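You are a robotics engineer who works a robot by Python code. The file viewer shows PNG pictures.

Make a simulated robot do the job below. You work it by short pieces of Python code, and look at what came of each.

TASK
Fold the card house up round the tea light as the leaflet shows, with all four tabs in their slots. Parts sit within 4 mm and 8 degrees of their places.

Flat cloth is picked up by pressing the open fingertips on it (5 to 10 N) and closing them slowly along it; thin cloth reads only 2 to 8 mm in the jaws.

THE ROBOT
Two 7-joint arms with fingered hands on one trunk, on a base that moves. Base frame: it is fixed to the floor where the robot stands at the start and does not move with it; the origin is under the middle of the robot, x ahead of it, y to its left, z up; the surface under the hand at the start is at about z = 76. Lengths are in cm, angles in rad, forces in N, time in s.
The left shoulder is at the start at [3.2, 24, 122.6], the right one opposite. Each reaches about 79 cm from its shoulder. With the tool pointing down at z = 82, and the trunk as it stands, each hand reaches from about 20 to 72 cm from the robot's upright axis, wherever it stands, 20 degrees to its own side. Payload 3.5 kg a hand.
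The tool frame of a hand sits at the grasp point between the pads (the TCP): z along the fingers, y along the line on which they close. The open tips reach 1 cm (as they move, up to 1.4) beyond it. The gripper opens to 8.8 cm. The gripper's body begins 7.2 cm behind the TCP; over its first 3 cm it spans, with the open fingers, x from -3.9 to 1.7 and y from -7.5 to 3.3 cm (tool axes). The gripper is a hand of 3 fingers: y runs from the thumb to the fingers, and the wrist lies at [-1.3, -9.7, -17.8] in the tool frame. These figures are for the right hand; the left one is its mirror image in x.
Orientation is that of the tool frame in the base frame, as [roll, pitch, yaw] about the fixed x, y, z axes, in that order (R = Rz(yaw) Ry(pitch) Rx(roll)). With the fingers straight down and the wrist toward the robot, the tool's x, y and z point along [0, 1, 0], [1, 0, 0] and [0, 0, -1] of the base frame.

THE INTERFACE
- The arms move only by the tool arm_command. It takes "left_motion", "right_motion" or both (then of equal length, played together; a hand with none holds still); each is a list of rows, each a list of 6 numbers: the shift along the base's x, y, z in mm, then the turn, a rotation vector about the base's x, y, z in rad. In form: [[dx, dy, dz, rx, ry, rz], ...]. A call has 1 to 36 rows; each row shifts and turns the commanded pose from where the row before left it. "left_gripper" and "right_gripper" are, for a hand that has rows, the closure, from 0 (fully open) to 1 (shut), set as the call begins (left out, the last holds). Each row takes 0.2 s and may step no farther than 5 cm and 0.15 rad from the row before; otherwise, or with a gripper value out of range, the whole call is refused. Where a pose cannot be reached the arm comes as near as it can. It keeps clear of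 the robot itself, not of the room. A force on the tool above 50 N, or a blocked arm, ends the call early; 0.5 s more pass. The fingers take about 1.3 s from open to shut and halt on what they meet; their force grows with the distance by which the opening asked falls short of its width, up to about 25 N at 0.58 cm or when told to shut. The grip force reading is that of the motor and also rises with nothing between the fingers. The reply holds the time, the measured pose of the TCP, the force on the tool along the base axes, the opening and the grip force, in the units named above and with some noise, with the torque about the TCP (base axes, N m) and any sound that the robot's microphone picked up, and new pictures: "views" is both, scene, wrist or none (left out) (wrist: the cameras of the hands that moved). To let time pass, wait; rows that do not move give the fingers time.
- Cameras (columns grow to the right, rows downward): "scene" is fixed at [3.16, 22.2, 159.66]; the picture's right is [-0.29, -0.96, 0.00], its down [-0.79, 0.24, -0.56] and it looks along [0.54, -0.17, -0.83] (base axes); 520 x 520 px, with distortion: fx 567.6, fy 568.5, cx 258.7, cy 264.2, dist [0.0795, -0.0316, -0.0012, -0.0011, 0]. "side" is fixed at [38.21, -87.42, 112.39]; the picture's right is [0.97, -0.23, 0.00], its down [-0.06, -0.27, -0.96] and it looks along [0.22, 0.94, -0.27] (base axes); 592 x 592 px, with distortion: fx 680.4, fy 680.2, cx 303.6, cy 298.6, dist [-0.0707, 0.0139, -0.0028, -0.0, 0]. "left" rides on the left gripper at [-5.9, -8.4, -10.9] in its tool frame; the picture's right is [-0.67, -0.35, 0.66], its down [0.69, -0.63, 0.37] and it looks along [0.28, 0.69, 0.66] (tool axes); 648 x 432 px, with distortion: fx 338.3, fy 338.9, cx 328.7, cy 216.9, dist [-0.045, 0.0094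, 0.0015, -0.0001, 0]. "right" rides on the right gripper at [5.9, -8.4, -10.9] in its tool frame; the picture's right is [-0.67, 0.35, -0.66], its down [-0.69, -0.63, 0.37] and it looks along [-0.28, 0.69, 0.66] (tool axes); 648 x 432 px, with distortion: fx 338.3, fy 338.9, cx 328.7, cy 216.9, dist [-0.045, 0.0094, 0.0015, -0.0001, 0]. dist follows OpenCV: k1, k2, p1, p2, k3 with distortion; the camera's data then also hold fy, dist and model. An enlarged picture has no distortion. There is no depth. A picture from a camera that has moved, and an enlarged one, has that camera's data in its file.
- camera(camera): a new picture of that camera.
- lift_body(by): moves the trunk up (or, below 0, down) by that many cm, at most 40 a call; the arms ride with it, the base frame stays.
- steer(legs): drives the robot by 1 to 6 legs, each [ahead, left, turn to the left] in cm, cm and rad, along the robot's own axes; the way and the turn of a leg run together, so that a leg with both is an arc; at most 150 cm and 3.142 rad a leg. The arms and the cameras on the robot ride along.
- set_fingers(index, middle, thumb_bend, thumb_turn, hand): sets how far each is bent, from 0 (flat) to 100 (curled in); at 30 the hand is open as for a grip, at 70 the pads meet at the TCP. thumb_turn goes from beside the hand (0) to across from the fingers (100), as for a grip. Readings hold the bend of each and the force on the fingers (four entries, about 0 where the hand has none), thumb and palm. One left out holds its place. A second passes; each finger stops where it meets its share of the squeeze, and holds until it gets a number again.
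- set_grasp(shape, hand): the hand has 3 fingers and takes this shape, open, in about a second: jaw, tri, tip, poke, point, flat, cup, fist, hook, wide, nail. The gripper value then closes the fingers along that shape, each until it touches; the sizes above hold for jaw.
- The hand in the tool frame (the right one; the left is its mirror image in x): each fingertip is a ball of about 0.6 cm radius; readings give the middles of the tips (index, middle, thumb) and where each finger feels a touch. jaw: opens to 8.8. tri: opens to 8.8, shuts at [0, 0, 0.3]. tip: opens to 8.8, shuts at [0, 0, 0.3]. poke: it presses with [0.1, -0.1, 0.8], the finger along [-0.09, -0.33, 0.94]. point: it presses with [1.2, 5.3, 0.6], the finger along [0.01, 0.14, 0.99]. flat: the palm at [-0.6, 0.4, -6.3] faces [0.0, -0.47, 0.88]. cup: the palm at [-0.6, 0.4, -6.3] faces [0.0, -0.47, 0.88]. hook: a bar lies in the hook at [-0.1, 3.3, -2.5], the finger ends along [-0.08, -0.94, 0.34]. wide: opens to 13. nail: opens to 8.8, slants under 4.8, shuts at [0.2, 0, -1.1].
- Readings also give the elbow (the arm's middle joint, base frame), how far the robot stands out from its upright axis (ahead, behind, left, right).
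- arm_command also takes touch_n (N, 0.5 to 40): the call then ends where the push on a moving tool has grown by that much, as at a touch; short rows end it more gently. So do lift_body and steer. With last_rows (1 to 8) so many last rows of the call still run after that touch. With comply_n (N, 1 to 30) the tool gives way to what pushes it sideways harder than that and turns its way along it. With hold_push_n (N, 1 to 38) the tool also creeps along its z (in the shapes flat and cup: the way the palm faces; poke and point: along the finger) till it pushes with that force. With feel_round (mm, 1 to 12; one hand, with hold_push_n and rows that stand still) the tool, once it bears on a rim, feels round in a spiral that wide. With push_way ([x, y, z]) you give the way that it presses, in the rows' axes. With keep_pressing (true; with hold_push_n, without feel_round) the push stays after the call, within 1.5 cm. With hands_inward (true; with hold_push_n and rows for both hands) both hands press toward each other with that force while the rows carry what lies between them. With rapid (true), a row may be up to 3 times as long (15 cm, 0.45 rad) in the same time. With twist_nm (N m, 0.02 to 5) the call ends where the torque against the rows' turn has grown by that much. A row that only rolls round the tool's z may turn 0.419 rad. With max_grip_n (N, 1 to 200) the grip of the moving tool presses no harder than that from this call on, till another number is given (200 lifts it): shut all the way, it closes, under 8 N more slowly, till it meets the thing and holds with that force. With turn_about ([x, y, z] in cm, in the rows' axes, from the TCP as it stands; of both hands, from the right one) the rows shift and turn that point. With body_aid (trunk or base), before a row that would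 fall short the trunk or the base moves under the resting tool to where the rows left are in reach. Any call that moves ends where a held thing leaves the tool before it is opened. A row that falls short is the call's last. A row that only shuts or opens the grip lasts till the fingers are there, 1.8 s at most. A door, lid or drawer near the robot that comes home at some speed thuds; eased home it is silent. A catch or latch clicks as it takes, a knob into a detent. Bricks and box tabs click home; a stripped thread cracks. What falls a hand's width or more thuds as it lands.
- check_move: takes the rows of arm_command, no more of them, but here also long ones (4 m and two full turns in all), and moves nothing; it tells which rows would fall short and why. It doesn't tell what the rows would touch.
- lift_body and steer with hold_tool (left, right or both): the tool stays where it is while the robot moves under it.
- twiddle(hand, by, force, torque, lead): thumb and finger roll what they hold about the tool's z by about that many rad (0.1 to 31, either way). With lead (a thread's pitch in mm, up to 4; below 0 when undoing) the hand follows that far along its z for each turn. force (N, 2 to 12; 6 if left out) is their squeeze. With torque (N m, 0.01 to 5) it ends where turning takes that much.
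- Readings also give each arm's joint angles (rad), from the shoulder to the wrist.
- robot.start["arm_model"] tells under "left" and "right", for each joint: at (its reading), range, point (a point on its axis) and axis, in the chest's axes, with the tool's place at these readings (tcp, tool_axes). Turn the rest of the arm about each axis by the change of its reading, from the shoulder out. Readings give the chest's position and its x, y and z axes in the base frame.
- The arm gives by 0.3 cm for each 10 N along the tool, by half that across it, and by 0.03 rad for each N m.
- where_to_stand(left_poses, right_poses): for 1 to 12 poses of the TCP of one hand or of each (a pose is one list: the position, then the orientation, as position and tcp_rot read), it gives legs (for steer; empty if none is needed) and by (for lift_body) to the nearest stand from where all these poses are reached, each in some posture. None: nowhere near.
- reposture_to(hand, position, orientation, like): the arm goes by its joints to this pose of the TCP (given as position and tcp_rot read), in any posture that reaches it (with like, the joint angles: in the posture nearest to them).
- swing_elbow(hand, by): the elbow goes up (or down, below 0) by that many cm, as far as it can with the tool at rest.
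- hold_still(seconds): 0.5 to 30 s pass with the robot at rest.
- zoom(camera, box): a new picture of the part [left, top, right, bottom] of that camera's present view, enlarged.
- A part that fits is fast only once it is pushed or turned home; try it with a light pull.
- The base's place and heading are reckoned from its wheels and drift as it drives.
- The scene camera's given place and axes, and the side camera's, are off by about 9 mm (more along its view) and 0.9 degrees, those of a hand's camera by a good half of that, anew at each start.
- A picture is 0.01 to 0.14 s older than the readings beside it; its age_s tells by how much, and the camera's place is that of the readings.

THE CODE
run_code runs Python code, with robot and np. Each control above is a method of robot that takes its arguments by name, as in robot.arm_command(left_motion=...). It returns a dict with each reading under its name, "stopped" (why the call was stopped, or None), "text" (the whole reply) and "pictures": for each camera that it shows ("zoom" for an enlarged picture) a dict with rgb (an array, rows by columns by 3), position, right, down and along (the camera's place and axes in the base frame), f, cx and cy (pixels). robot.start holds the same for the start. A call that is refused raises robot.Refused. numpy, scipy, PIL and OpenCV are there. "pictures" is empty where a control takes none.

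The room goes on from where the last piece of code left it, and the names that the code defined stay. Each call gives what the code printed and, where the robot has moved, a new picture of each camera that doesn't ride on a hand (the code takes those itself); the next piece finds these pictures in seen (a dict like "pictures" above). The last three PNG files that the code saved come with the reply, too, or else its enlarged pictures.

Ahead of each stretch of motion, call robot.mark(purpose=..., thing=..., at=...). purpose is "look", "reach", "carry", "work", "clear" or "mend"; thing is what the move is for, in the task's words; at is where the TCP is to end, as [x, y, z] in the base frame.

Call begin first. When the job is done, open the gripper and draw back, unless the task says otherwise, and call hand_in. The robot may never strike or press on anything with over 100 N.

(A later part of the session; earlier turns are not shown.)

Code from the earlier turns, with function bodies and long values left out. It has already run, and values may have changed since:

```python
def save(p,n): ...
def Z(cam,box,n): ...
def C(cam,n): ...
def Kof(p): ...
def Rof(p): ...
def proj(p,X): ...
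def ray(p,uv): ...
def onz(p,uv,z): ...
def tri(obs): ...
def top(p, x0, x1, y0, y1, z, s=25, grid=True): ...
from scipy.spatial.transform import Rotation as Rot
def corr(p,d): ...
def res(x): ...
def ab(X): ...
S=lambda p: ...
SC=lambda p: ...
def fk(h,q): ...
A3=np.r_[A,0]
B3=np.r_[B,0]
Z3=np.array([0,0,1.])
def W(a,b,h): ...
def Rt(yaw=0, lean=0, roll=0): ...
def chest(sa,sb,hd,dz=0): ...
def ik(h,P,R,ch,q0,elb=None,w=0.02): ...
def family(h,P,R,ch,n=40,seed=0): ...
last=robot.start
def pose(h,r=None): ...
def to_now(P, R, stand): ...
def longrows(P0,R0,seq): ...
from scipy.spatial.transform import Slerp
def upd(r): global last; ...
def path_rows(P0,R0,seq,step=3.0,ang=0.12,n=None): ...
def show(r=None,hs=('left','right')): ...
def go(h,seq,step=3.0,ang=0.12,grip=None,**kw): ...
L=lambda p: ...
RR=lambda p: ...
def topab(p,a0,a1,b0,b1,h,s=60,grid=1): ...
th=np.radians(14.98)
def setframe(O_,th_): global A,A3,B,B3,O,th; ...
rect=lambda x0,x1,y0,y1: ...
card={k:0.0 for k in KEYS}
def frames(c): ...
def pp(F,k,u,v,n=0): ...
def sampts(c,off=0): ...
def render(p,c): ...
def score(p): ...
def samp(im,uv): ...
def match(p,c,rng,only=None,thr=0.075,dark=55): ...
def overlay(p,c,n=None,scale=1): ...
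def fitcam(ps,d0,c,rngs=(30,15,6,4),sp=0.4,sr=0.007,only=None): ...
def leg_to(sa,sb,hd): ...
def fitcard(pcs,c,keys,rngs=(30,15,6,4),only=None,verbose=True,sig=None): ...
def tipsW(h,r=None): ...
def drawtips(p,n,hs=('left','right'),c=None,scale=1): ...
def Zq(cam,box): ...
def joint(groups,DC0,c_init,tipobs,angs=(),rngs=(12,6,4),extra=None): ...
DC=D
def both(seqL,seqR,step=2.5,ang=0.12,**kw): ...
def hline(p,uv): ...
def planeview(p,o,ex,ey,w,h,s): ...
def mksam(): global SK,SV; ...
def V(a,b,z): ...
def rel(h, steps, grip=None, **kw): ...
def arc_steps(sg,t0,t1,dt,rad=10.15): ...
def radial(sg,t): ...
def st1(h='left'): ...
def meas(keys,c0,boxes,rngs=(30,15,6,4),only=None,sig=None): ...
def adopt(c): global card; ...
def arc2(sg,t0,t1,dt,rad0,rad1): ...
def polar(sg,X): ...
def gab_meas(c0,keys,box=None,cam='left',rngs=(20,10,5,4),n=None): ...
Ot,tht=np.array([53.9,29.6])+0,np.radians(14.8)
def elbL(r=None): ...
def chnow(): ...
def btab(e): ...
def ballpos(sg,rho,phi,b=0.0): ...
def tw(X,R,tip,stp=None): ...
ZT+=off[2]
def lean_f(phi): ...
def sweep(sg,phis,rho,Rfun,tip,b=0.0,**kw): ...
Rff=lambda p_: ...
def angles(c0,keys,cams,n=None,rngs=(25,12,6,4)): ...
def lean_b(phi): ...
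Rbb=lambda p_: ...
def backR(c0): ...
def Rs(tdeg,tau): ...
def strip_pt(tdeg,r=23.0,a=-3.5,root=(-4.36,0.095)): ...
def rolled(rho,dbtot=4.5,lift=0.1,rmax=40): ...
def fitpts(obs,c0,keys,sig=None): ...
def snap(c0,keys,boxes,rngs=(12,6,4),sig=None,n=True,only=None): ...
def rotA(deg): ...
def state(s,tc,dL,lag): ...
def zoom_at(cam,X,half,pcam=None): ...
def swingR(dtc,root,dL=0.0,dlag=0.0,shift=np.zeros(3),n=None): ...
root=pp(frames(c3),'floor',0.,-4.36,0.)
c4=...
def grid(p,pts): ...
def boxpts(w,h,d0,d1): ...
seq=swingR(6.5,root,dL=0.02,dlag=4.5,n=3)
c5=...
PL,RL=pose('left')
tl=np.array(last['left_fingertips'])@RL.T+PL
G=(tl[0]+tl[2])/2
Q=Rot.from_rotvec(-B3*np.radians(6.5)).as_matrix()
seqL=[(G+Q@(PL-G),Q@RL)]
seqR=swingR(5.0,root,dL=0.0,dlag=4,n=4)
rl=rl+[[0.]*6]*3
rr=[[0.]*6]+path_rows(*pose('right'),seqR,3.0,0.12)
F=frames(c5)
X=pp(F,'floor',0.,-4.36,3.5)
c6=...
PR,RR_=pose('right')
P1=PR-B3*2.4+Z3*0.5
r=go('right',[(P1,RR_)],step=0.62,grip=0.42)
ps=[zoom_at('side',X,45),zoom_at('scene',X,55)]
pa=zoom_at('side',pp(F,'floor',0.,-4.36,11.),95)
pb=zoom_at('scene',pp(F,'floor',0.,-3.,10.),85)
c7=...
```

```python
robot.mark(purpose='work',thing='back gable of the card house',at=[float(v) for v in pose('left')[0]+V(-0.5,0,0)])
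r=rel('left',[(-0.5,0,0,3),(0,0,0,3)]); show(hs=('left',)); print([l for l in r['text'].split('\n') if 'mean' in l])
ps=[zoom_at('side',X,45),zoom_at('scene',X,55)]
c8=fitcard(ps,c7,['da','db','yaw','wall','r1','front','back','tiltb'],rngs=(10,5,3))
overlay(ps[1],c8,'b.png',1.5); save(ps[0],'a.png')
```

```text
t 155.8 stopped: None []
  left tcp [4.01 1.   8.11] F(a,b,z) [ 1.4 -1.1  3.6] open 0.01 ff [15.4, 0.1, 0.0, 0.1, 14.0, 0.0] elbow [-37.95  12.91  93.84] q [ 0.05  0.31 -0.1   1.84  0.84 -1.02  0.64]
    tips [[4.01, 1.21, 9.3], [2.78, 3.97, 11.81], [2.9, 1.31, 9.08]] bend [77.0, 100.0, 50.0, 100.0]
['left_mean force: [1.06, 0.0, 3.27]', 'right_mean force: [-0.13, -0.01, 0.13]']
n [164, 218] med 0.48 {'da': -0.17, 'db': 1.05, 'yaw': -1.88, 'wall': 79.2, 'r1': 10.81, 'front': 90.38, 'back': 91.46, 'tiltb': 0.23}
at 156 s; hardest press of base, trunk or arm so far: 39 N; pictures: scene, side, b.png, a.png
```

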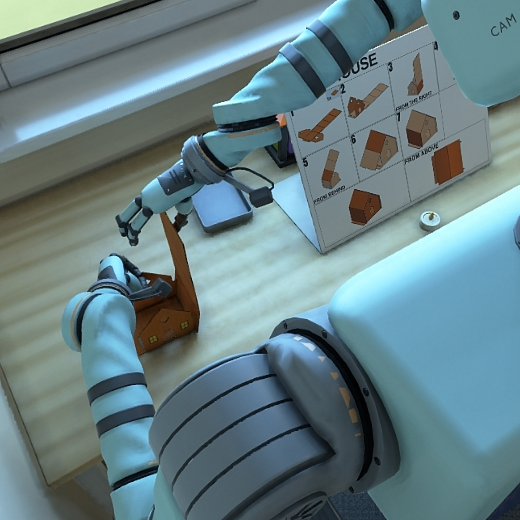

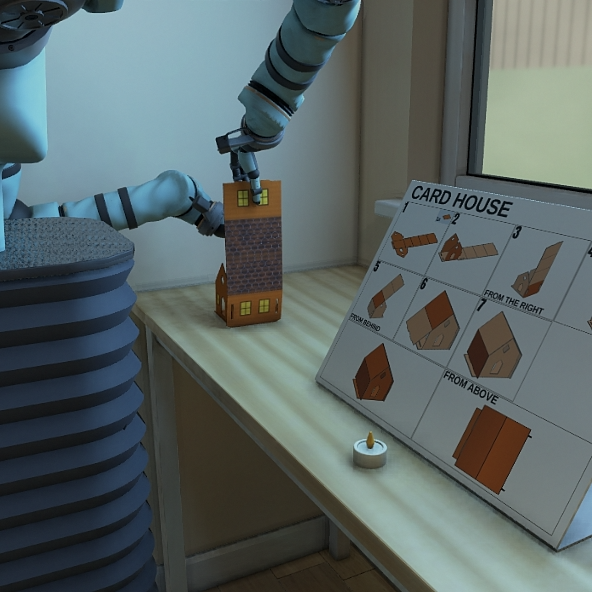

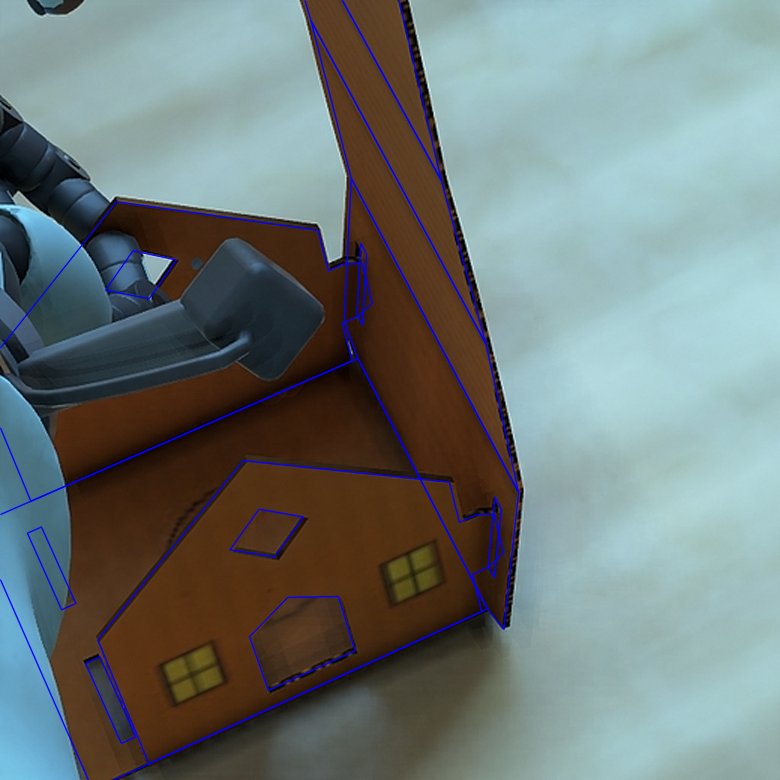

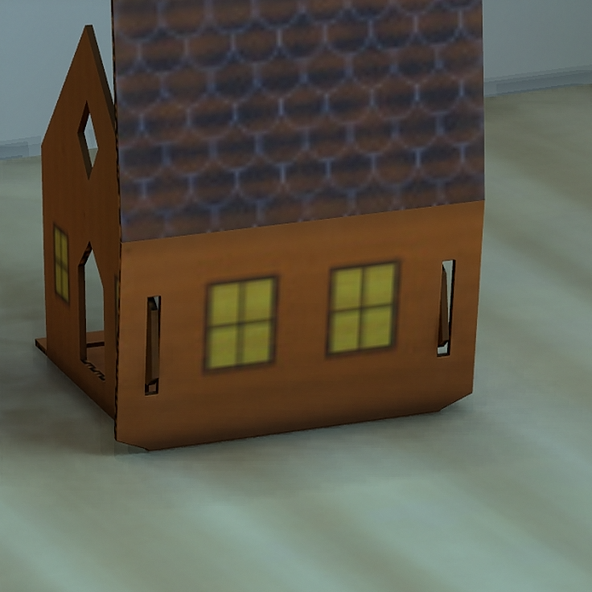

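```python
def tf(X):
    X=np.atleast_2d(X); d=X[:,:2]-Ot; return np.round(np.c_[d@[np.cos(tht),np.sin(tht)],d@[-np.sin(tht),np.cos(tht)],X[:,2]-ZT],1)
print(tf(W(0,0,0)), np.degrees(th-tht))
PR,RR_=pose('right'); print(np.round(np.c_[A3,B3,Z3].T@RR_,2))
for Rf in (Rs(45,10),Rt(75,40,0),Rt(65,40,0),Rt(80,35,10)):
    seq=[(PR+V(0,-0.8,2.7),RR_),(PR+V(0.3,-9.5,2.7),RR_),(W(1.5,-12,17),Rf),(W(2.6,-7.5,6),Rf),(W(2.8,-4.6,5.2),Rf)]
    rows=path_rows(PR,RR_,seq,4.0,0.14)
    print(len(rows),robot.check_move(right_motion=rows)['text'][:300])
    P=seq[-1][0]; print('wrist',tf(P+Rf@[-1.3,-9.7,-17.8]),'cam',tf(P+Rf@[5.9,-8.4,-10.9]))
```

```text
[[-0.6 -4.5  0. ]] -2.2603981211600885
[[-0.98 -0.01  0.18]
 [ 0.04  0.96  0.27]
 [-0.17  0.27 -0.95]]
12 every row is in reach
right fingertips at the last pose, as now bent (base frame): [[57.3, 23.6, 83.0], [58.6, 23.7, 83.2], [58.7, 19.2, 78.6]]
wrist [[ -0.5 -28.5  10.9]] cam [[ -6.1 -21.7   6.1]]
12 every row is in reach
right fingertips at the last pose, as now bent (base frame): [[57.8, 23.9, 82.8], [59.2, 23.8, 82.9], [58.1, 18.9, 78.8]]
wrist [[ -2.3 -27.6  12.6]] cam [[ -7.6 -20.3   8.2]]
13 every row is in reach
right fingertips at the last pose, as now bent (base frame): [[58.3, 23.9, 82.8], [59.7, 23.5, 82.9], [57.7, 18.9, 78.8]]
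wrist [[ -5.4 -26.6  12.6]] cam [[ -9.3 -18.4   8.2]]
11 every row is in reach
right fingertips at the last pose, as now bent (base frame): [[57.7, 24.0, 82.5], [59.0, 23.9, 82.8], [58.4, 18.7, 79.0]]
wrist [[ -3.6 -26.5  14.2]] cam [[ -8.1 -19.7   8.3]]
at 156 s; hardest press of base, trunk or arm so far: 39 N; pictures: scene, side
```

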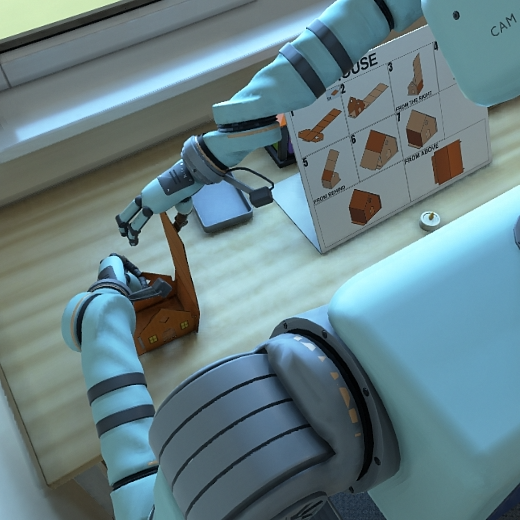

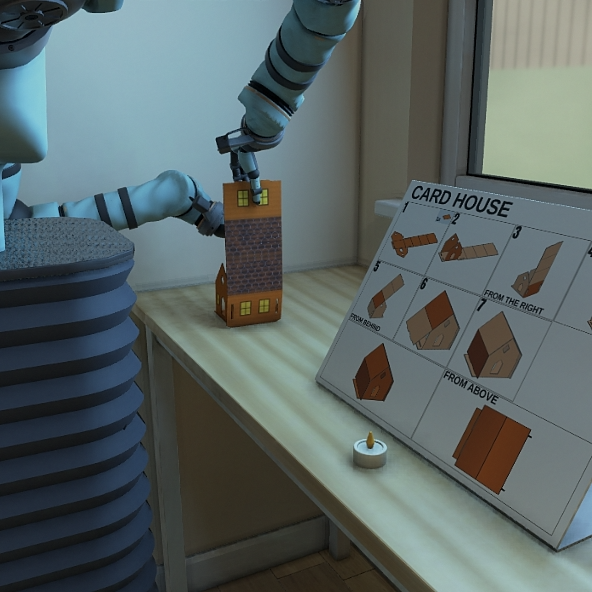

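```python
PR,RR_=pose('right'); Rf=Rt(66,40,0)
Rm=Slerp([0,1],Rot.from_matrix([RR_,Rf]))(0.3).as_matrix()
seq=[(PR+V(0,-0.9,2.9),RR_,1.6),(PR+V(0.2,-10.5,3.0),Rm,3.6)]
robot.mark(purpose='reach',thing='slotted wall of the card house',at=[float(v) for v in W(2.6,-4.8,5.1)])
r=go('right',seq); show()
pa=zoom_at('side',pp(F,'floor',0.,-4.36,11.),95); pb=zoom_at('scene',pp(F,'floor',0.,-5.,10.),85)
ps=[zoom_at('side',X,45),zoom_at('scene',X,55)]
c9=fitcard([pa,pb]+ps,{**c8,'r1':2,'r2':0,'w2':0},['da','db','yaw','wall','r1','r2','w2','front','back'],rngs=(30,20,10,5,3))
overlay(pb,c9,'b.png',1.5); overlay(pa,c9,'c.png',1.3)
```

```text
t 157.4 stopped: None []
  left tcp [3.97 0.97 8.11] F(a,b,z) [-0.5 -0.7  4.2] open 0.01 ff [14.9, 0.0, 0.0, 0.0, 14.8, 0.1] elbow [-37.95  12.91  93.84] q [ 0.05  0.31 -0.1   1.84  0.84 -1.02  0.64]
    tips [[3.97, 1.18, 9.3], [2.75, 3.94, 11.81], [2.87, 1.28, 9.08]] bend [77.0, 100.0, 50.0, 100.0]
  right tcp [ -0.13 -12.79  25.96] F(a,b,z) [ 0.4 -0.9 -0.1] open 5.3 ff [0.1, 0.0, 0.0, 0.1, 0.0, 0.1] elbow [ -7.85 -55.11 124.43] q [ 1.51  0.83 -1.61  1.98 -2.5   0.26 -2.53]
    tips [[-0.3, -9.7, 26.73], [1.1, -9.89, 27.06], [-0.41, -15.64, 24.36]] bend [47.0, 47.0, 45.0, 100.0]
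n [288, 330, 151, 207] med 0.42 {'da': -0.24, 'db': 1.04, 'yaw': -2.27, 'wall': 79.02, 'r1': 5.67, 'r2': 1.51, 'w2': -1.35, 'front': 90.53, 'back': 91.35}
at 157 s; hardest press of base, trunk or arm so far: 39 N; pictures: scene, side, b.png, c.png
```

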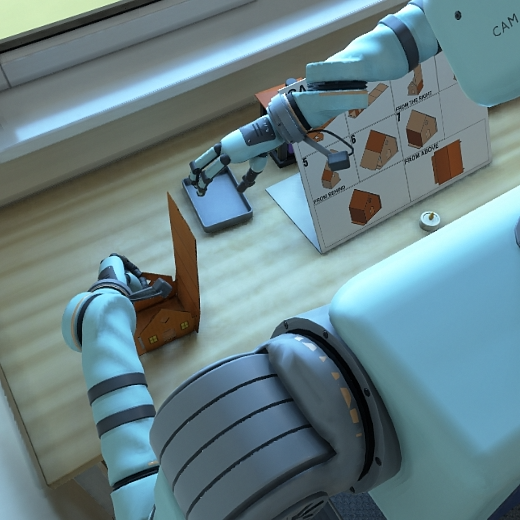

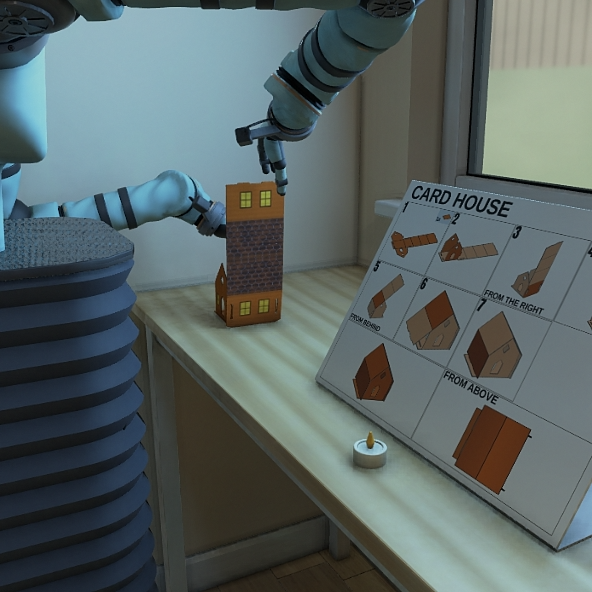

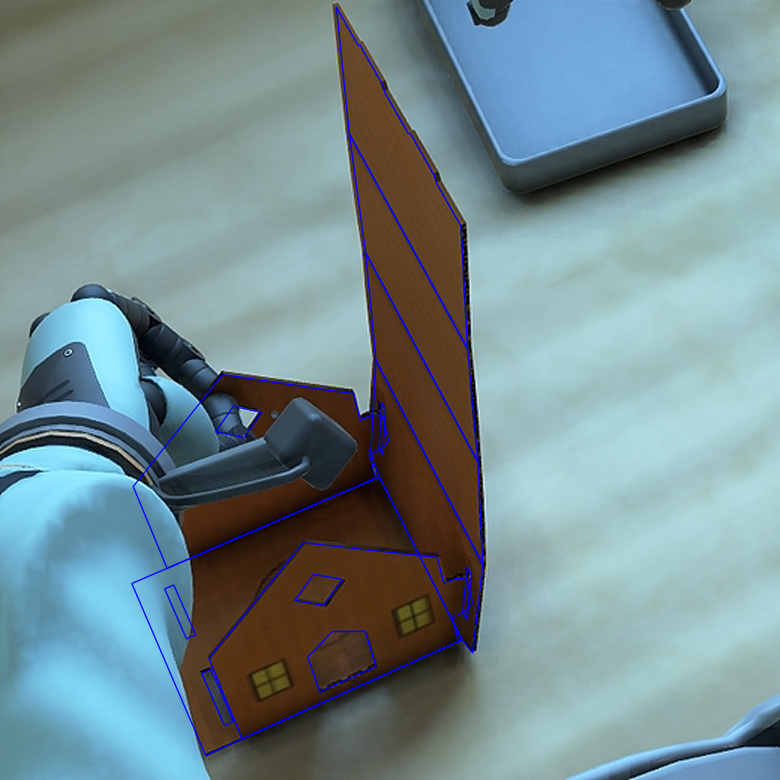

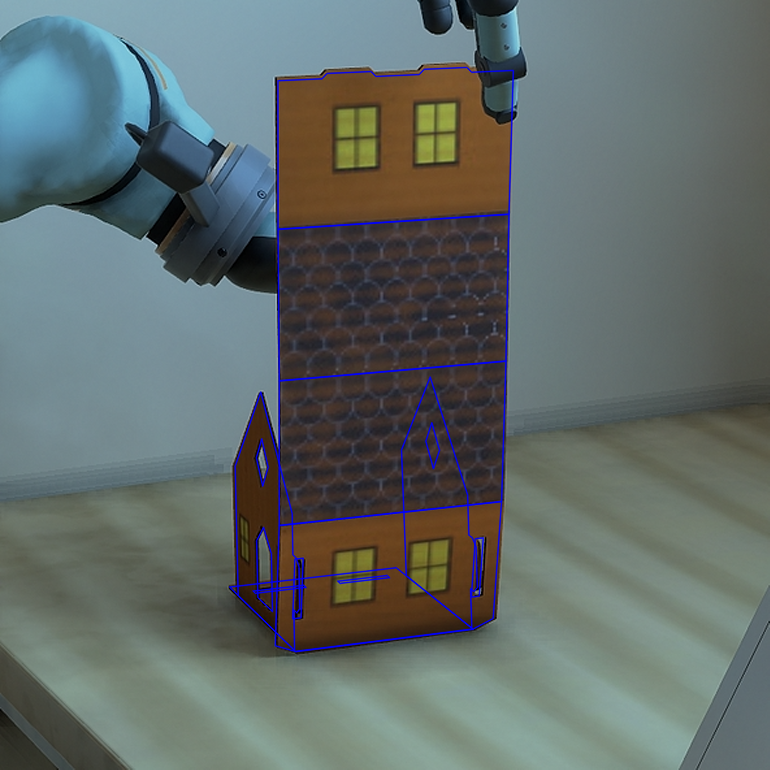

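```python
adopt(c9); Rf=Rt(66,40,0)
seq=[(W(1.2,-13.0,18),Rf,4.0),(W(2.3,-9.6,7.5),Rf,4.0),(W(2.5,-7.6,5.15),Rf,2.0)]
robot.mark(purpose='reach',thing='slotted wall of the card house',at=[float(v) for v in seq[-1][0]])
r=go('right',seq,grip=1.0,max_grip_n=8); show()
robot.mark(purpose='work',thing='slotted wall of the card house',at=[float(v) for v in W(2.5,-5.7,5.15)])
r=rel('right',[(0,1.2,0,3),(0,1.0,0,7)],touch_n=4.5); show(); print(r['text'][-420:])
F=frames(card); X=pp(F,'floor',0.,-4.36,3.5)
pa=zoom_at('side',pp(F,'floor',0.,-4.36,11.),95); pb=zoom_at('scene',pp(F,'floor',0.,-5.,10.),85)
ps=[zoom_at('side',X,45),zoom_at('scene',X,55)]
c1=fitcard([pa,pb]+ps,{**card,'wall':90},['da','db','yaw','wall','r1','r2','w2','front','back'],rngs=(30,20,10,5,3))
save(ps[0],'a.png'); overlay(pb,c1,'b.png',1.5); C('right','c.png');
```

```text
t 159.7 stopped: None []
  left tcp [4.13 0.14 8.2 ] F(a,b,z) [ 0.2 -0.1  2.6] open 0.01 ff [14.6, 0.0, 0.0, 0.0, 14.9, 0.0] elbow [-38.15  10.37  93.84] q [ 0.05  0.31 -0.1   1.84  0.84 -1.02  0.64]
    tips [[4.12, 0.34, 9.39], [2.79, 3.05, 11.91], [3.01, 0.4, 9.17]] bend [77.0, 100.0, 50.0, 100.0]
  right tcp [ 2.62 -7.56  5.27] F(a,b,z) [ 0.2  0.7 -0.4] open 0.0 ff [0.1, 0.3, 0.0, 0.0, 0.1, 0.0] elbow [-16.94 -48.92  98.52] q [ 0.64  0.29 -1.13  1.27 -2.86 -0.07 -2.73]
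    tips [[2.26, -7.03, 5.12], [3.62, -7.63, 5.2], [2.41, -7.93, 4.57]] bend [70.0, 71.0, 70.0, 100.0]
t 162.2 stopped: None []
  left tcp [4.14 0.22 8.2 ] F(a,b,z) [1.2 1.2 4. ] open 0.01 ff [14.2, 0.0, 0.0, 0.0, 14.0, 0.0] elbow [-37.83  10.7   93.42] q [ 0.05  0.31 -0.1   1.84  0.84 -1.02  0.64]
    tips [[4.13, 0.43, 9.39], [2.8, 3.14, 11.91], [3.04, 0.49, 9.22]] bend [77.0, 100.0, 50.0, 100.0]
  right tcp [ 2.49 -5.28  5.18] F(a,b,z) [ 0.7 -3.5  0.7] open 0.0 ff [0.0, 0.4, 0.0, 0.0, 0.1, 0.0] elbow [-17.18 -46.82  98.51] q [ 0.65  0.22 -1.13  1.21 -2.87 -0.06 -2.74]
    tips [[2.19, -5.15, 4.89], [3.38, -5.55, 5.08], [2.53, -5.58, 4.73]] bend [71.0, 72.0, 70.0, 100.0]
0.063, -2.745]
right_elbow: [45.49, -23.04, 98.51]
right joints allow a turn about the tool's z of: [0.349, -2.443]
trunk travel left (down, up): [-30.3, 15.1]
robot x, y, heading: [18.11, -3.29, 0.258]
stands out: [50.0, 26.4, 39.1, 33.1]
chest position: [17.15, -3.72, 122.78]
chest axes: [[0.9649, 0.2547, -0.0637], [-0.2552, 0.9669, -0.0003], [0.0615, 0.0166, 0.998]]
hardest press of base, trunk or arm so far: 39 N
n [164, 610, 34, 426] med 0.57 {'da': -0.0, 'db': 0.15, 'yaw': 0.44, 'wall': 89.81, 'r1': 7.32, 'r2': 0.09, 'w2': -0.23, 'front': 90.46, 'back': 91.14}
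at 165 s; hardest press of base, trunk or arm so far: 39 N; pictures: scene, side, a.png, b.png, c.png
```

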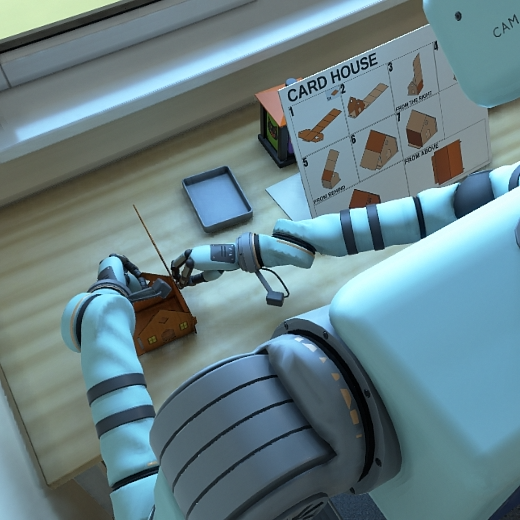

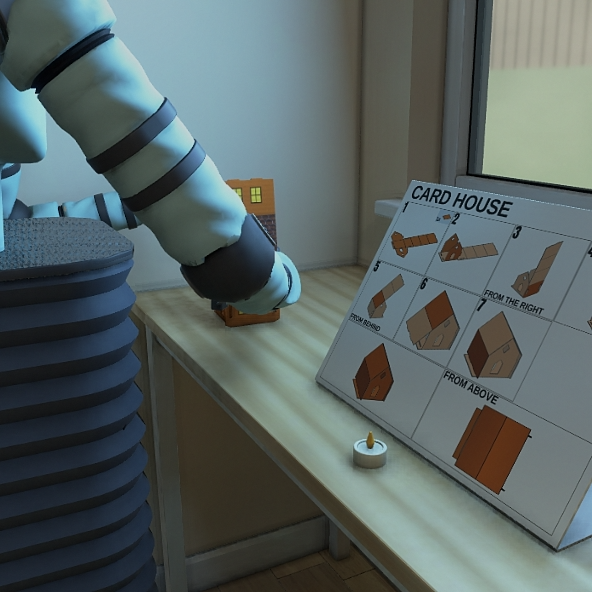

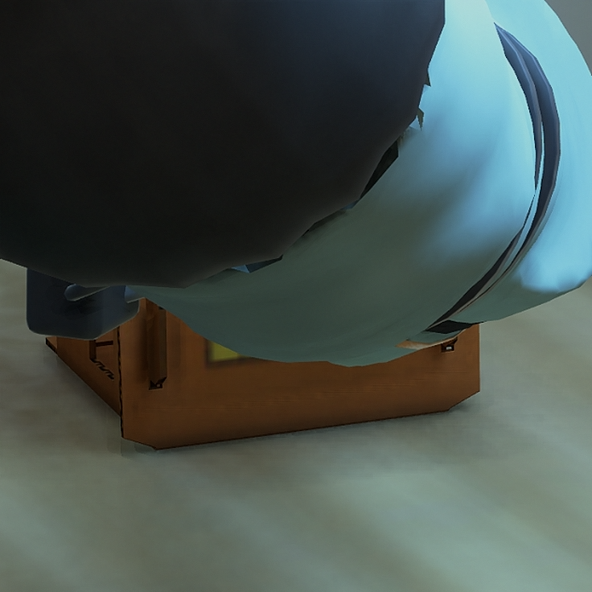

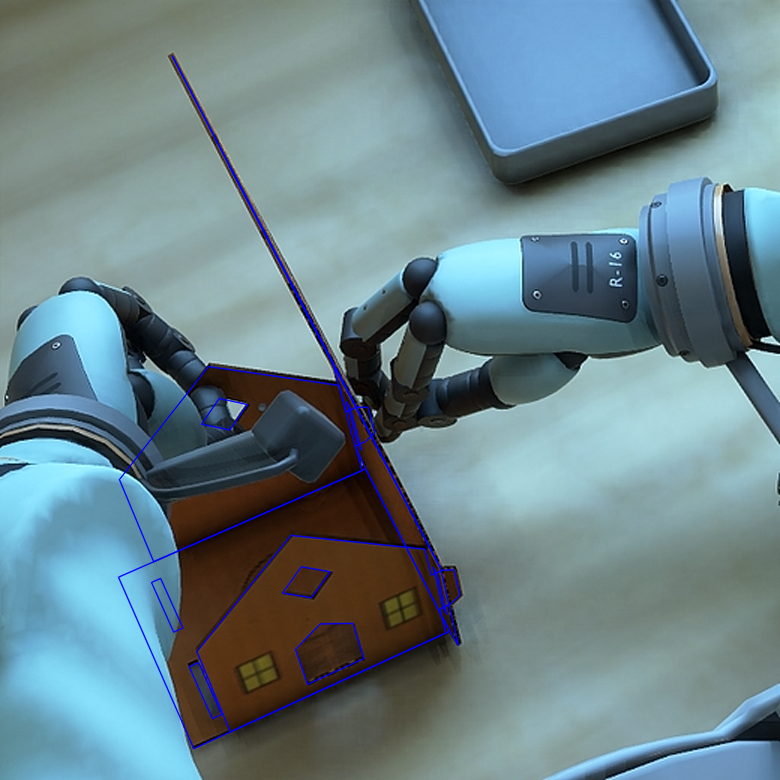

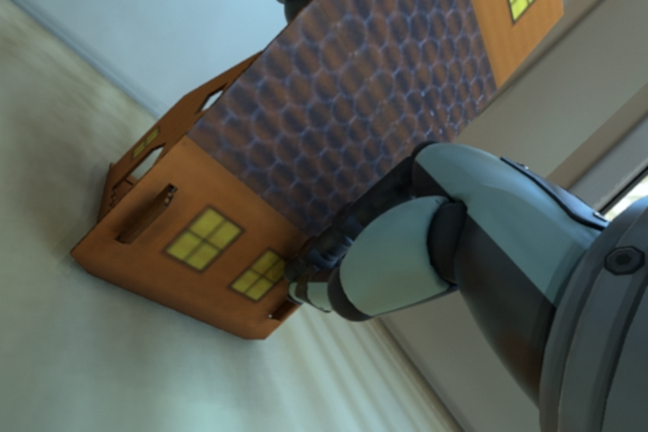

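```python
print(r['text']); print(list(r.keys()))
p=corr(robot.camera(camera='right')['pictures']['right'],DC['right'])
z1=zoom_at('right',pp(frames(c1),'wall',3.,-3.98,-0.3),50); save(z1,'a.png')
Z('side',[500,215,592,307],'b.png'); Z('side',[345,270,525,450],'c.png');
```

```text
t: 162.2
left_position: [58.08, 27.05, 84.01]
left_tcp_rot: [2.972, 0.533, 1.84]
left_wrist_force: [1.0, 1.4, 4.0]
left_torque: [-0.01, 0.1, 0.01]
left_opening: 0.01
left_grasp_force: 14.5
left_shape: nail
left_bend: [77.0, 100.0, 50.0, 100.0]
left_finger forces: [14.2, 0.0, 0.0, 0.0, 14.0, 0.0]
left_fingertips: [[-0.43, 0.2, -1.11], [0.72, -0.26, -4.84], [-0.2, -0.88, -1.23]]
left_touch: [[-0.17, -0.19, -0.96], -, [0.03, -0.3, -0.61]]
left_joint angles: [0.049, 0.309, -0.098, 1.841, 0.843, -1.025, 0.642]
left_elbow: [14.91, 29.87, 93.42]
right_position: [57.44, 21.34, 80.99]
right_tcp_rot: [2.44, -0.003, 2.902]
right_wrist_force: [1.3, -3.3, 0.7]
right_torque: [0.0, -0.02, 0.01]
right_opening: 0.0
right_grasp_force: 8.2
right_shape: jaw
right_bend: [71.0, 72.0, 70.0, 100.0]
right_finger forces: [0.0, 0.4, 0.0, 0.0, 0.1, 0.0]
right_fingertips: [[0.33, -0.19, 0.22], [-0.92, 0.02, 0.15], [-0.15, -0.49, 0.18]]
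right_touch: [-, [-0.71, 1.71, -0.07], -]
right_joint angles: [0.653, 0.218, -1.126, 1.21, -2.868, -0.063, -2.745]
right_elbow: [45.49, -23.04, 98.51]
right joints allow a turn about the tool's z of: [0.349, -2.443]
trunk travel left (down, up): [-30.3, 15.1]
robot x, y, heading: [18.11, -3.29, 0.258]
stands out: [50.0, 26.4, 39.1, 33.1]
chest position: [17.15, -3.72, 122.78]
chest axes: [[0.9649, 0.2547, -0.0637], [-0.2552, 0.9669, -0.0003], [0.0615, 0.0166, 0.998]]
hardest press of base, trunk or arm so far: 39 N
['stopped', 'text', 't', 'left_position', 'left_tcp_rot', 'left_wrist_force', 'left_torque', 'left_opening', 'left_grasp_force', 'left_shape', 'left_bend', 'left_finger forces', 'left_fingertips', 'left_touch', 'left_joint angles', 'left_elbow', 'right_position', 'right_tcp_rot', 'right_wrist_force', 'right_torque', 'right_opening', 'right_grasp_force', 'right_shape', 'right_bend', 'right_finger forces', 'right_fingertips', 'right_touch', 'right_joint angles', 'right_elbow', "right joints allow a turn about the tool's z of", 'trunk travel left (down, up)', 'robot x, y, heading', 'stands out', 'chest position', 'chest axes', 'hardest press of base, trunk or arm so far', 'pictures']
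at 168 s; hardest press of base, trunk or arm so far: 39 N; pictures: a.png, b.png, c.png
```

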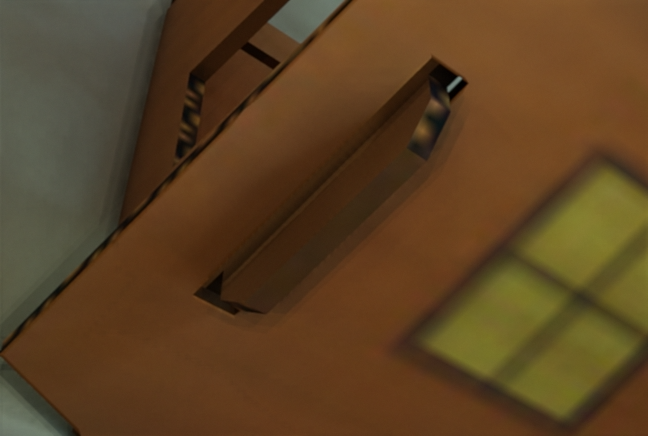

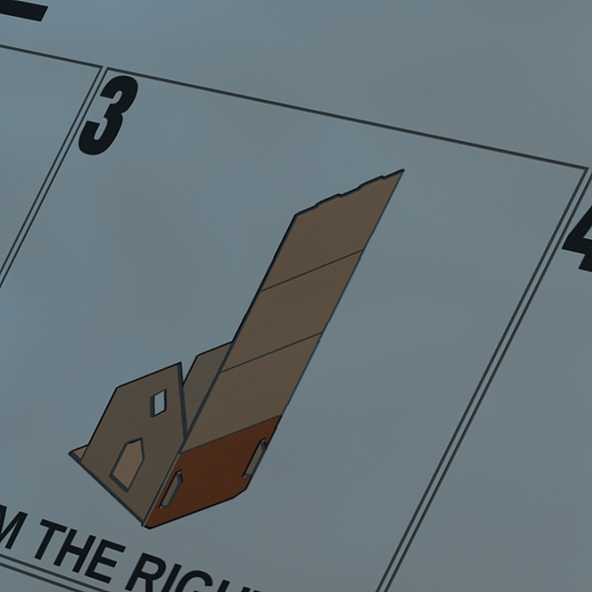

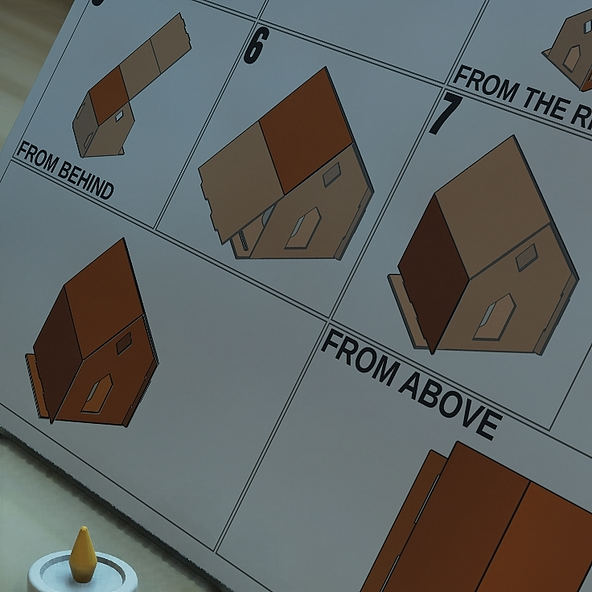

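```python
import time
robot.mark(purpose='work',thing='slotted wall of the card house',at=[float(v) for v in pose('right')[0]+V(0,0.45,0)])
rl=[[float(v) for v in np.r_[V(0.06,0,-0.03)*10,0,0,0]]]*3; rr=[[float(v) for v in np.r_[V(0,0.15,0)*10,0,0,0]]]*3
r=upd(robot.arm_command(left_motion=rl,right_motion=rr)); show(); print([k for k in r if k not in ('text',)][-8:])
r=upd(robot.hold_still(seconds=6)); show(); print([l for l in r['text'].split('\n') if 'mean' in l or 'sound' in l])
pb=zoom_at('scene',pp(F,'floor',0.,-2.,5.),60); pr=corr(robot.camera(camera='right')['pictures']['right'],DC['right'])
c2=fitcard([pb,pr],c1,['da','db','yaw','wall','r1','front','back','tilta'],rngs=(10,5,3))
overlay(pb,c2,'b.png',1.5); overlay(pr,c2,'c.png',1.5);
```

```text
t 168.9 stopped: None []
  left tcp [4.31 0.38 8.13] F(a,b,z) [-0.7  5.9  4.1] open 0.01 ff [14.8, 0.0, 0.0, 0.0, 14.6, 0.0] elbow [-37.58  10.61  93.86] q [ 0.06  0.31 -0.1   1.83  0.85 -1.02  0.64]
    tips [[4.3, 0.58, 9.32], [2.97, 3.29, 11.84], [3.21, 0.64, 9.15]] bend [77.0, 100.0, 50.0, 100.0]
  right tcp [ 2.62 -5.03  5.22] F(a,b,z) [-0.8 -8.8  1.6] open 0.0 ff [0.0, 4.3, 0.0, 0.0, 0.1, 0.0] elbow [-17.21 -46.5   98.34] q [ 0.66  0.21 -1.12  1.2  -2.87 -0.06 -2.75]
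    tips [[2.14, -4.84, 4.9], [3.43, -5.35, 5.03], [2.68, -5.36, 4.57]] bend [72.0, 72.0, 70.0, 100.0]
["right joints allow a turn about the tool's z of", 'trunk travel left (down, up)', 'robot x, y, heading', 'stands out', 'chest position', 'chest axes', 'hardest press of base, trunk or arm so far', 'pictures']
t 175.0 stopped: None []
  left tcp [4.33 0.41 8.16] F(a,b,z) [-0.   6.7  3.7] open 0.01 ff [14.5, 0.0, 0.0, 0.0, 13.9, 0.1] elbow [-37.58  10.61  93.86] q [ 0.06  0.31 -0.1   1.83  0.85 -1.02  0.64]
    tips [[4.22, 0.75, 9.34], [2.99, 3.32, 11.87], [3.3, 0.78, 9.2]] bend [76.0, 100.0, 50.0, 100.0]
  right tcp [ 2.57 -5.08  5.16] F(a,b,z) [-0.  -6.2  0.8] open 0.0 ff [0.0, 3.7, 0.1, 0.0, 0.0, 0.0] elbow [-17.21 -46.5   98.34] q [ 0.66  0.2  -1.12  1.19 -2.87 -0.06 -2.75]
    tips [[2.11, -4.95, 4.87], [3.38, -5.4, 4.97], [2.63, -5.41, 4.51]] bend [72.0, 72.0, 70.0, 100.0]
['left_mean force: [-0.2, 6.54, 4.15]', 'right_mean force: [0.62, -6.91, 0.66]']
n [118, 141] med 0.67 {'da': 0.12, 'db': 0.25, 'yaw': -3.01, 'wall': 89.54, 'r1': 1.87, 'front': 91.6, 'back': 89.25, 'tilta': -5.43}
at 175 s; hardest press of base, trunk or arm so far: 39 N; pictures: scene, side, b.png, c.png
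```

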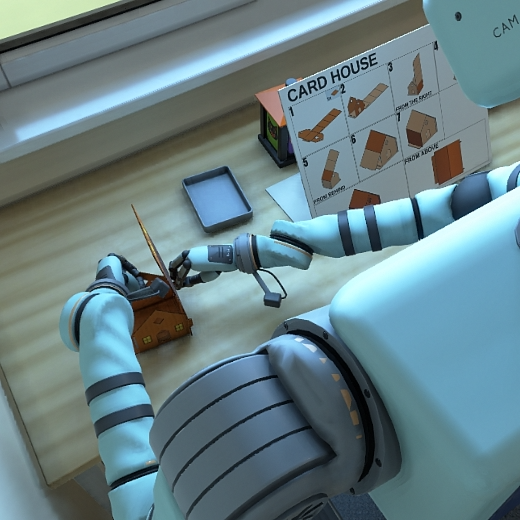

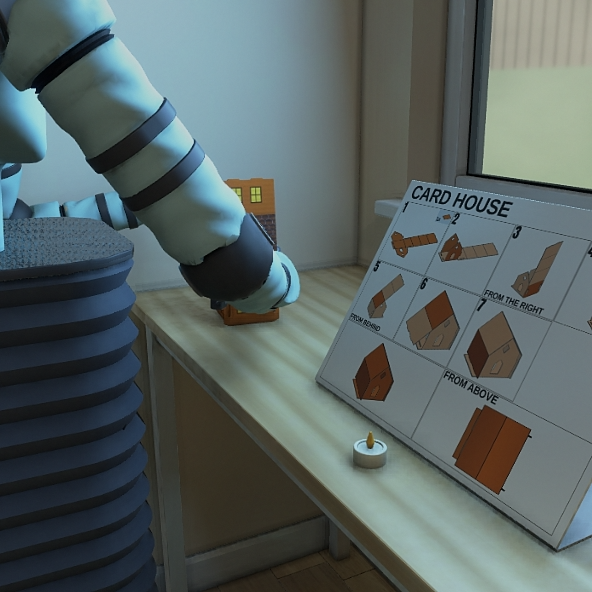

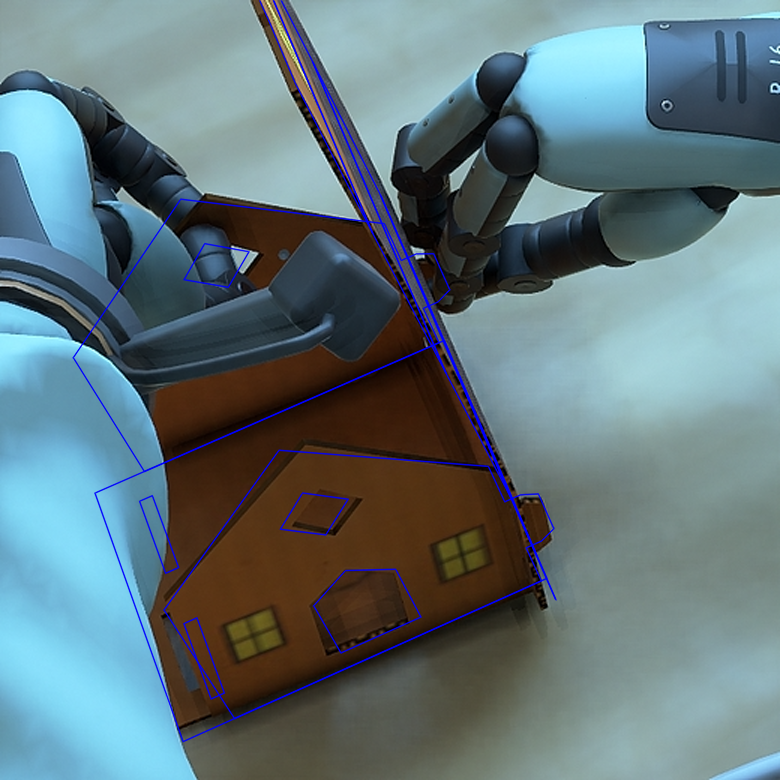

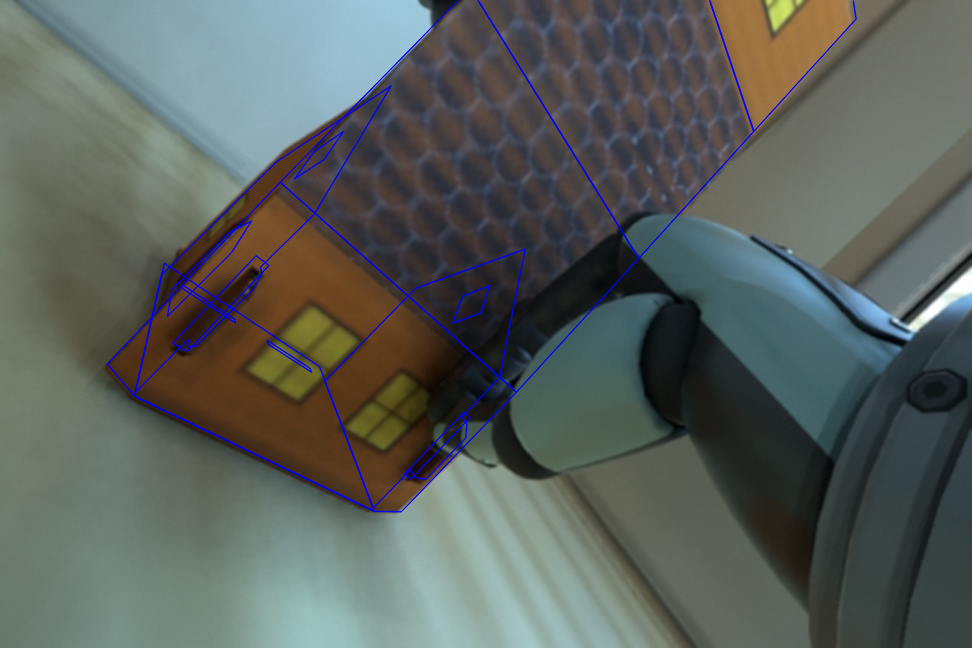

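```python
robot.mark(purpose='clear',thing='slotted wall of the card house',at=[float(v) for v in pose('right')[0]+V(0,-2.0,0)])
r=rel('right',[(0,-2.0,0,5),(0,0,0,2)]); show(); print([l for l in r['text'].split('\n') if 'mean' in l or 'sound' in l])
pb=zoom_at('scene',pp(F,'floor',0.,-2.,5.),60); pr=corr(robot.camera(camera='right')['pictures']['right'],DC['right']); pl=corr(robot.camera(camera='left')['pictures']['left'],DC['left'])
c2=fitcard([pb,pr,pl],{**c1,'yaw':-3,'db':0.6,'wall':84},['da','db','yaw','wall','r1','front','back'],rngs=(30,20,10,5,3))
overlay(pb,c2,'a.png',1.5); overlay(pr,c2,'b.png',1.5); overlay(pl,c2,'c.png',1.5);
```

```text
t 176.5 stopped: None []
  left tcp [4.46 0.22 8.18] F(a,b,z) [-0.6  0.7  5. ] open 0.01 ff [15.1, 0.0, 0.1, 0.1, 15.0, 0.0] elbow [-37.67  10.54  93.69] q [ 0.06  0.31 -0.1   1.83  0.84 -1.02  0.64]
    tips [[4.34, 0.56, 9.36], [3.11, 3.14, 11.88], [3.41, 0.42, 9.19]] bend [76.0, 100.0, 50.0, 100.0]
  right tcp [ 2.45 -6.82  5.17] F(a,b,z) [0.3 0.1 0.1] open 0.0 ff [0.0, 0.0, 0.1, 0.1, 0.1, 0.0] elbow [-17.14 -48.12  98.44] q [ 0.64  0.26 -1.13  1.25 -2.86 -0.07 -2.74]
    tips [[2.01, -6.32, 4.97], [3.34, -7.0, 4.95], [2.48, -6.91, 4.86]] bend [71.0, 71.0, 70.0, 100.0]
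['left_mean force: [-0.23, 1.41, 4.96]', 'right_mean force: [0.21, 0.11, 0.09]']
n [162, 116, 102] med 0.54 {'da': 0.19, 'db': 0.41, 'yaw': -3.6, 'wall': 89.08, 'r1': 7.53, 'front': 90.39, 'back': 91.21}
at 177 s; hardest press of base, trunk or arm so far: 39 N; pictures: scene, side, a.png, b.png, c.png
```

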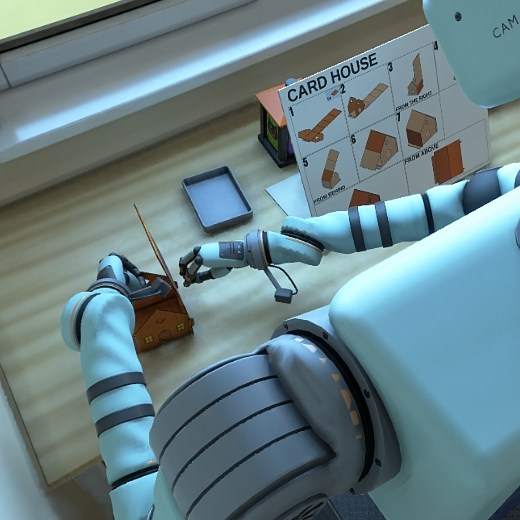

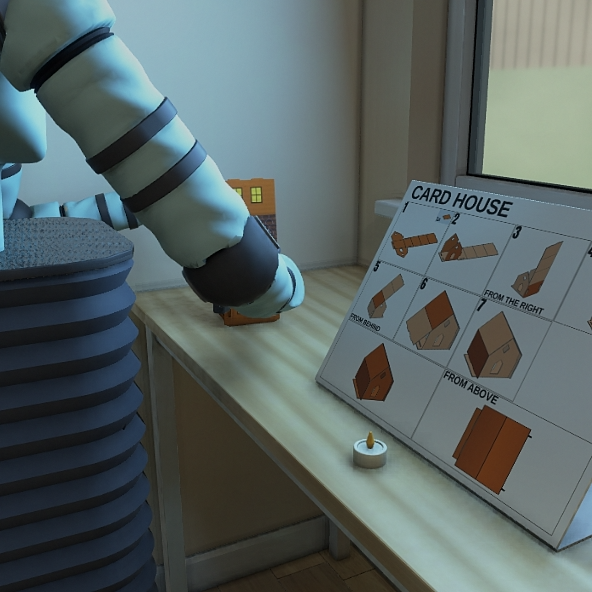

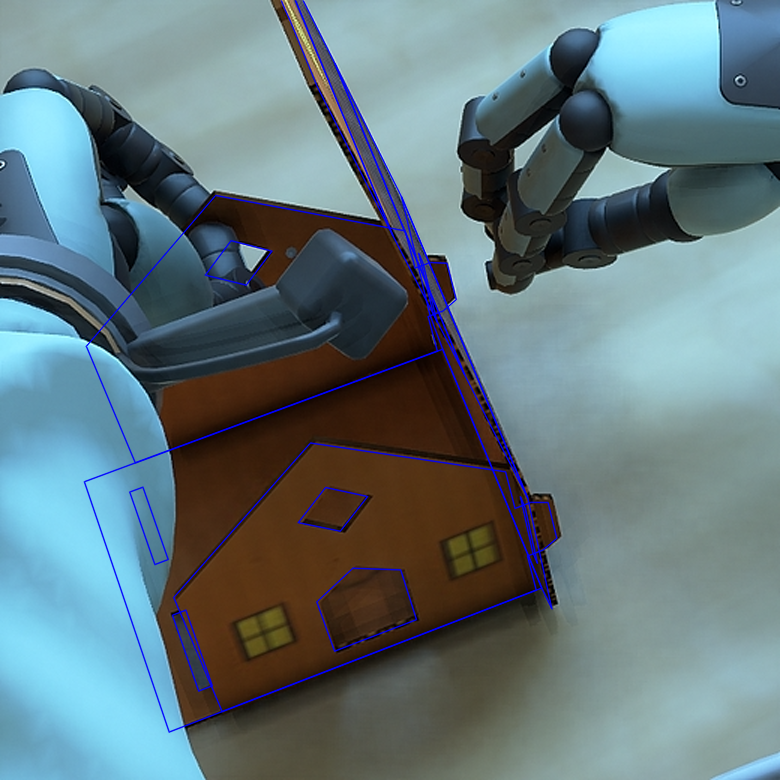

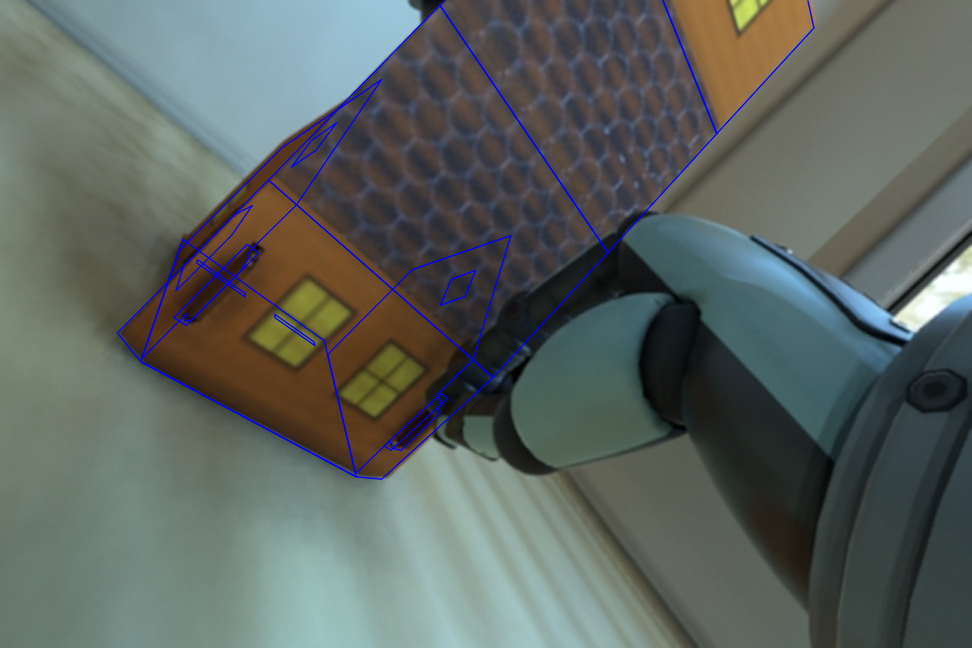

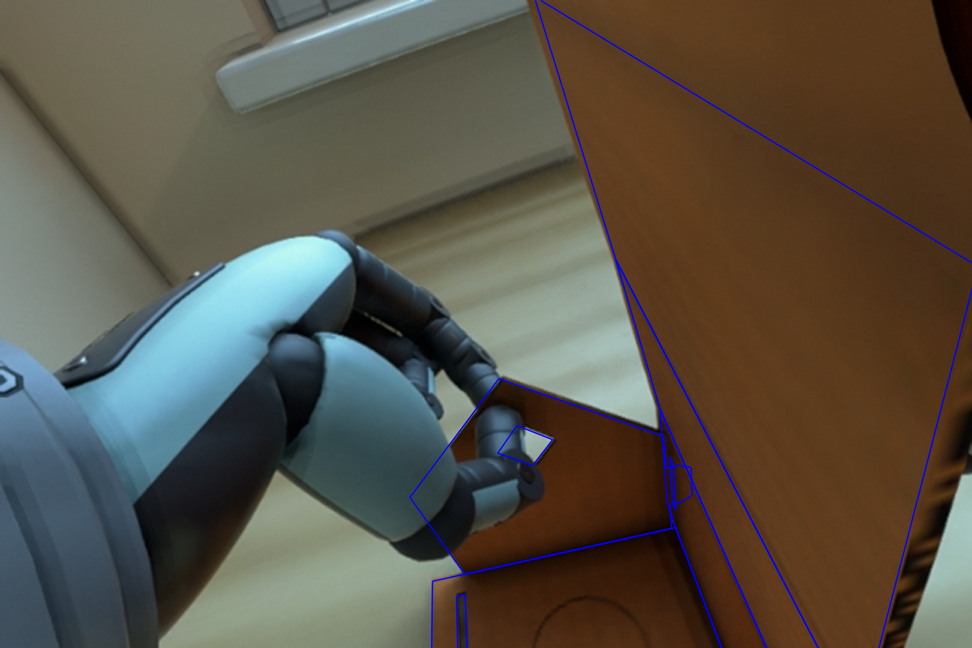

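```python
robot.mark(purpose='clear',thing='back gable of the card house',at=[float(v) for v in pose('left')[0]+V(0,0,0.3)])
r=rel('left',[(0,0,0.15,2),(0,0,0,2)],grip=0.72); show(); print([l for l in r['text'].split('\n') if 'mean' in l or 'sound' in l])
pb=zoom_at('scene',pp(F,'floor',0.,-2.,5.),60); pr=corr(robot.camera(camera='right')['pictures']['right'],DC['right']); pl=corr(robot.camera(camera='left')['pictures']['left'],DC['left'])
c3=fitcard([pb,pr,pl],c2,['da','db','yaw','wall','r1','front','back'],rngs=(30,20,10,5,3))
overlay(pb,c3,'a.png',1.5); overlay(pr,c3,'b.png',1.5); overlay(pl,c3,'c.png',1.5);
```

```text
t 179.2 stopped: None []
  left tcp [4.26 0.14 8.05] F(a,b,z) [0.5 0.6 0. ] open 2.39 ff [0.1, 0.1, 0.0, 0.0, 0.1, 0.0] elbow [-37.47  10.4   93.87] q [ 0.05  0.3  -0.1   1.84  0.84 -1.02  0.64]
    tips [[5.78, 0.76, 9.22], [3.11, 2.59, 10.84], [2.15, 0.2, 8.8]] bend [70.0, 92.0, 50.0, 100.0]
  right tcp [ 2.48 -6.82  5.16] F(a,b,z) [-0.3  0.1 -0.8] open 0.0 ff [0.0, 0.1, 0.0, 0.0, 0.0, 0.0] elbow [-17.14 -48.12  98.44] q [ 0.64  0.26 -1.13  1.25 -2.86 -0.07 -2.74]
    tips [[2.17, -6.4, 5.0], [3.45, -6.84, 5.08], [2.55, -6.96, 4.74]] bend [71.0, 71.0, 70.0, 100.0]
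['left_mean force: [0.15, 0.15, 0.39]', 'right_mean force: [0.05, -0.11, 0.04]']
n [122, 96, 82] med 0.41 {'da': 0.47, 'db': 1.0, 'yaw': -0.13, 'wall': 72.08, 'r1': 28.05, 'front': 90.29, 'back': 87.95}
at 180 s; hardest press of base, trunk or arm so far: 39 N; pictures: scene, side, a.png, b.png, c.png
```

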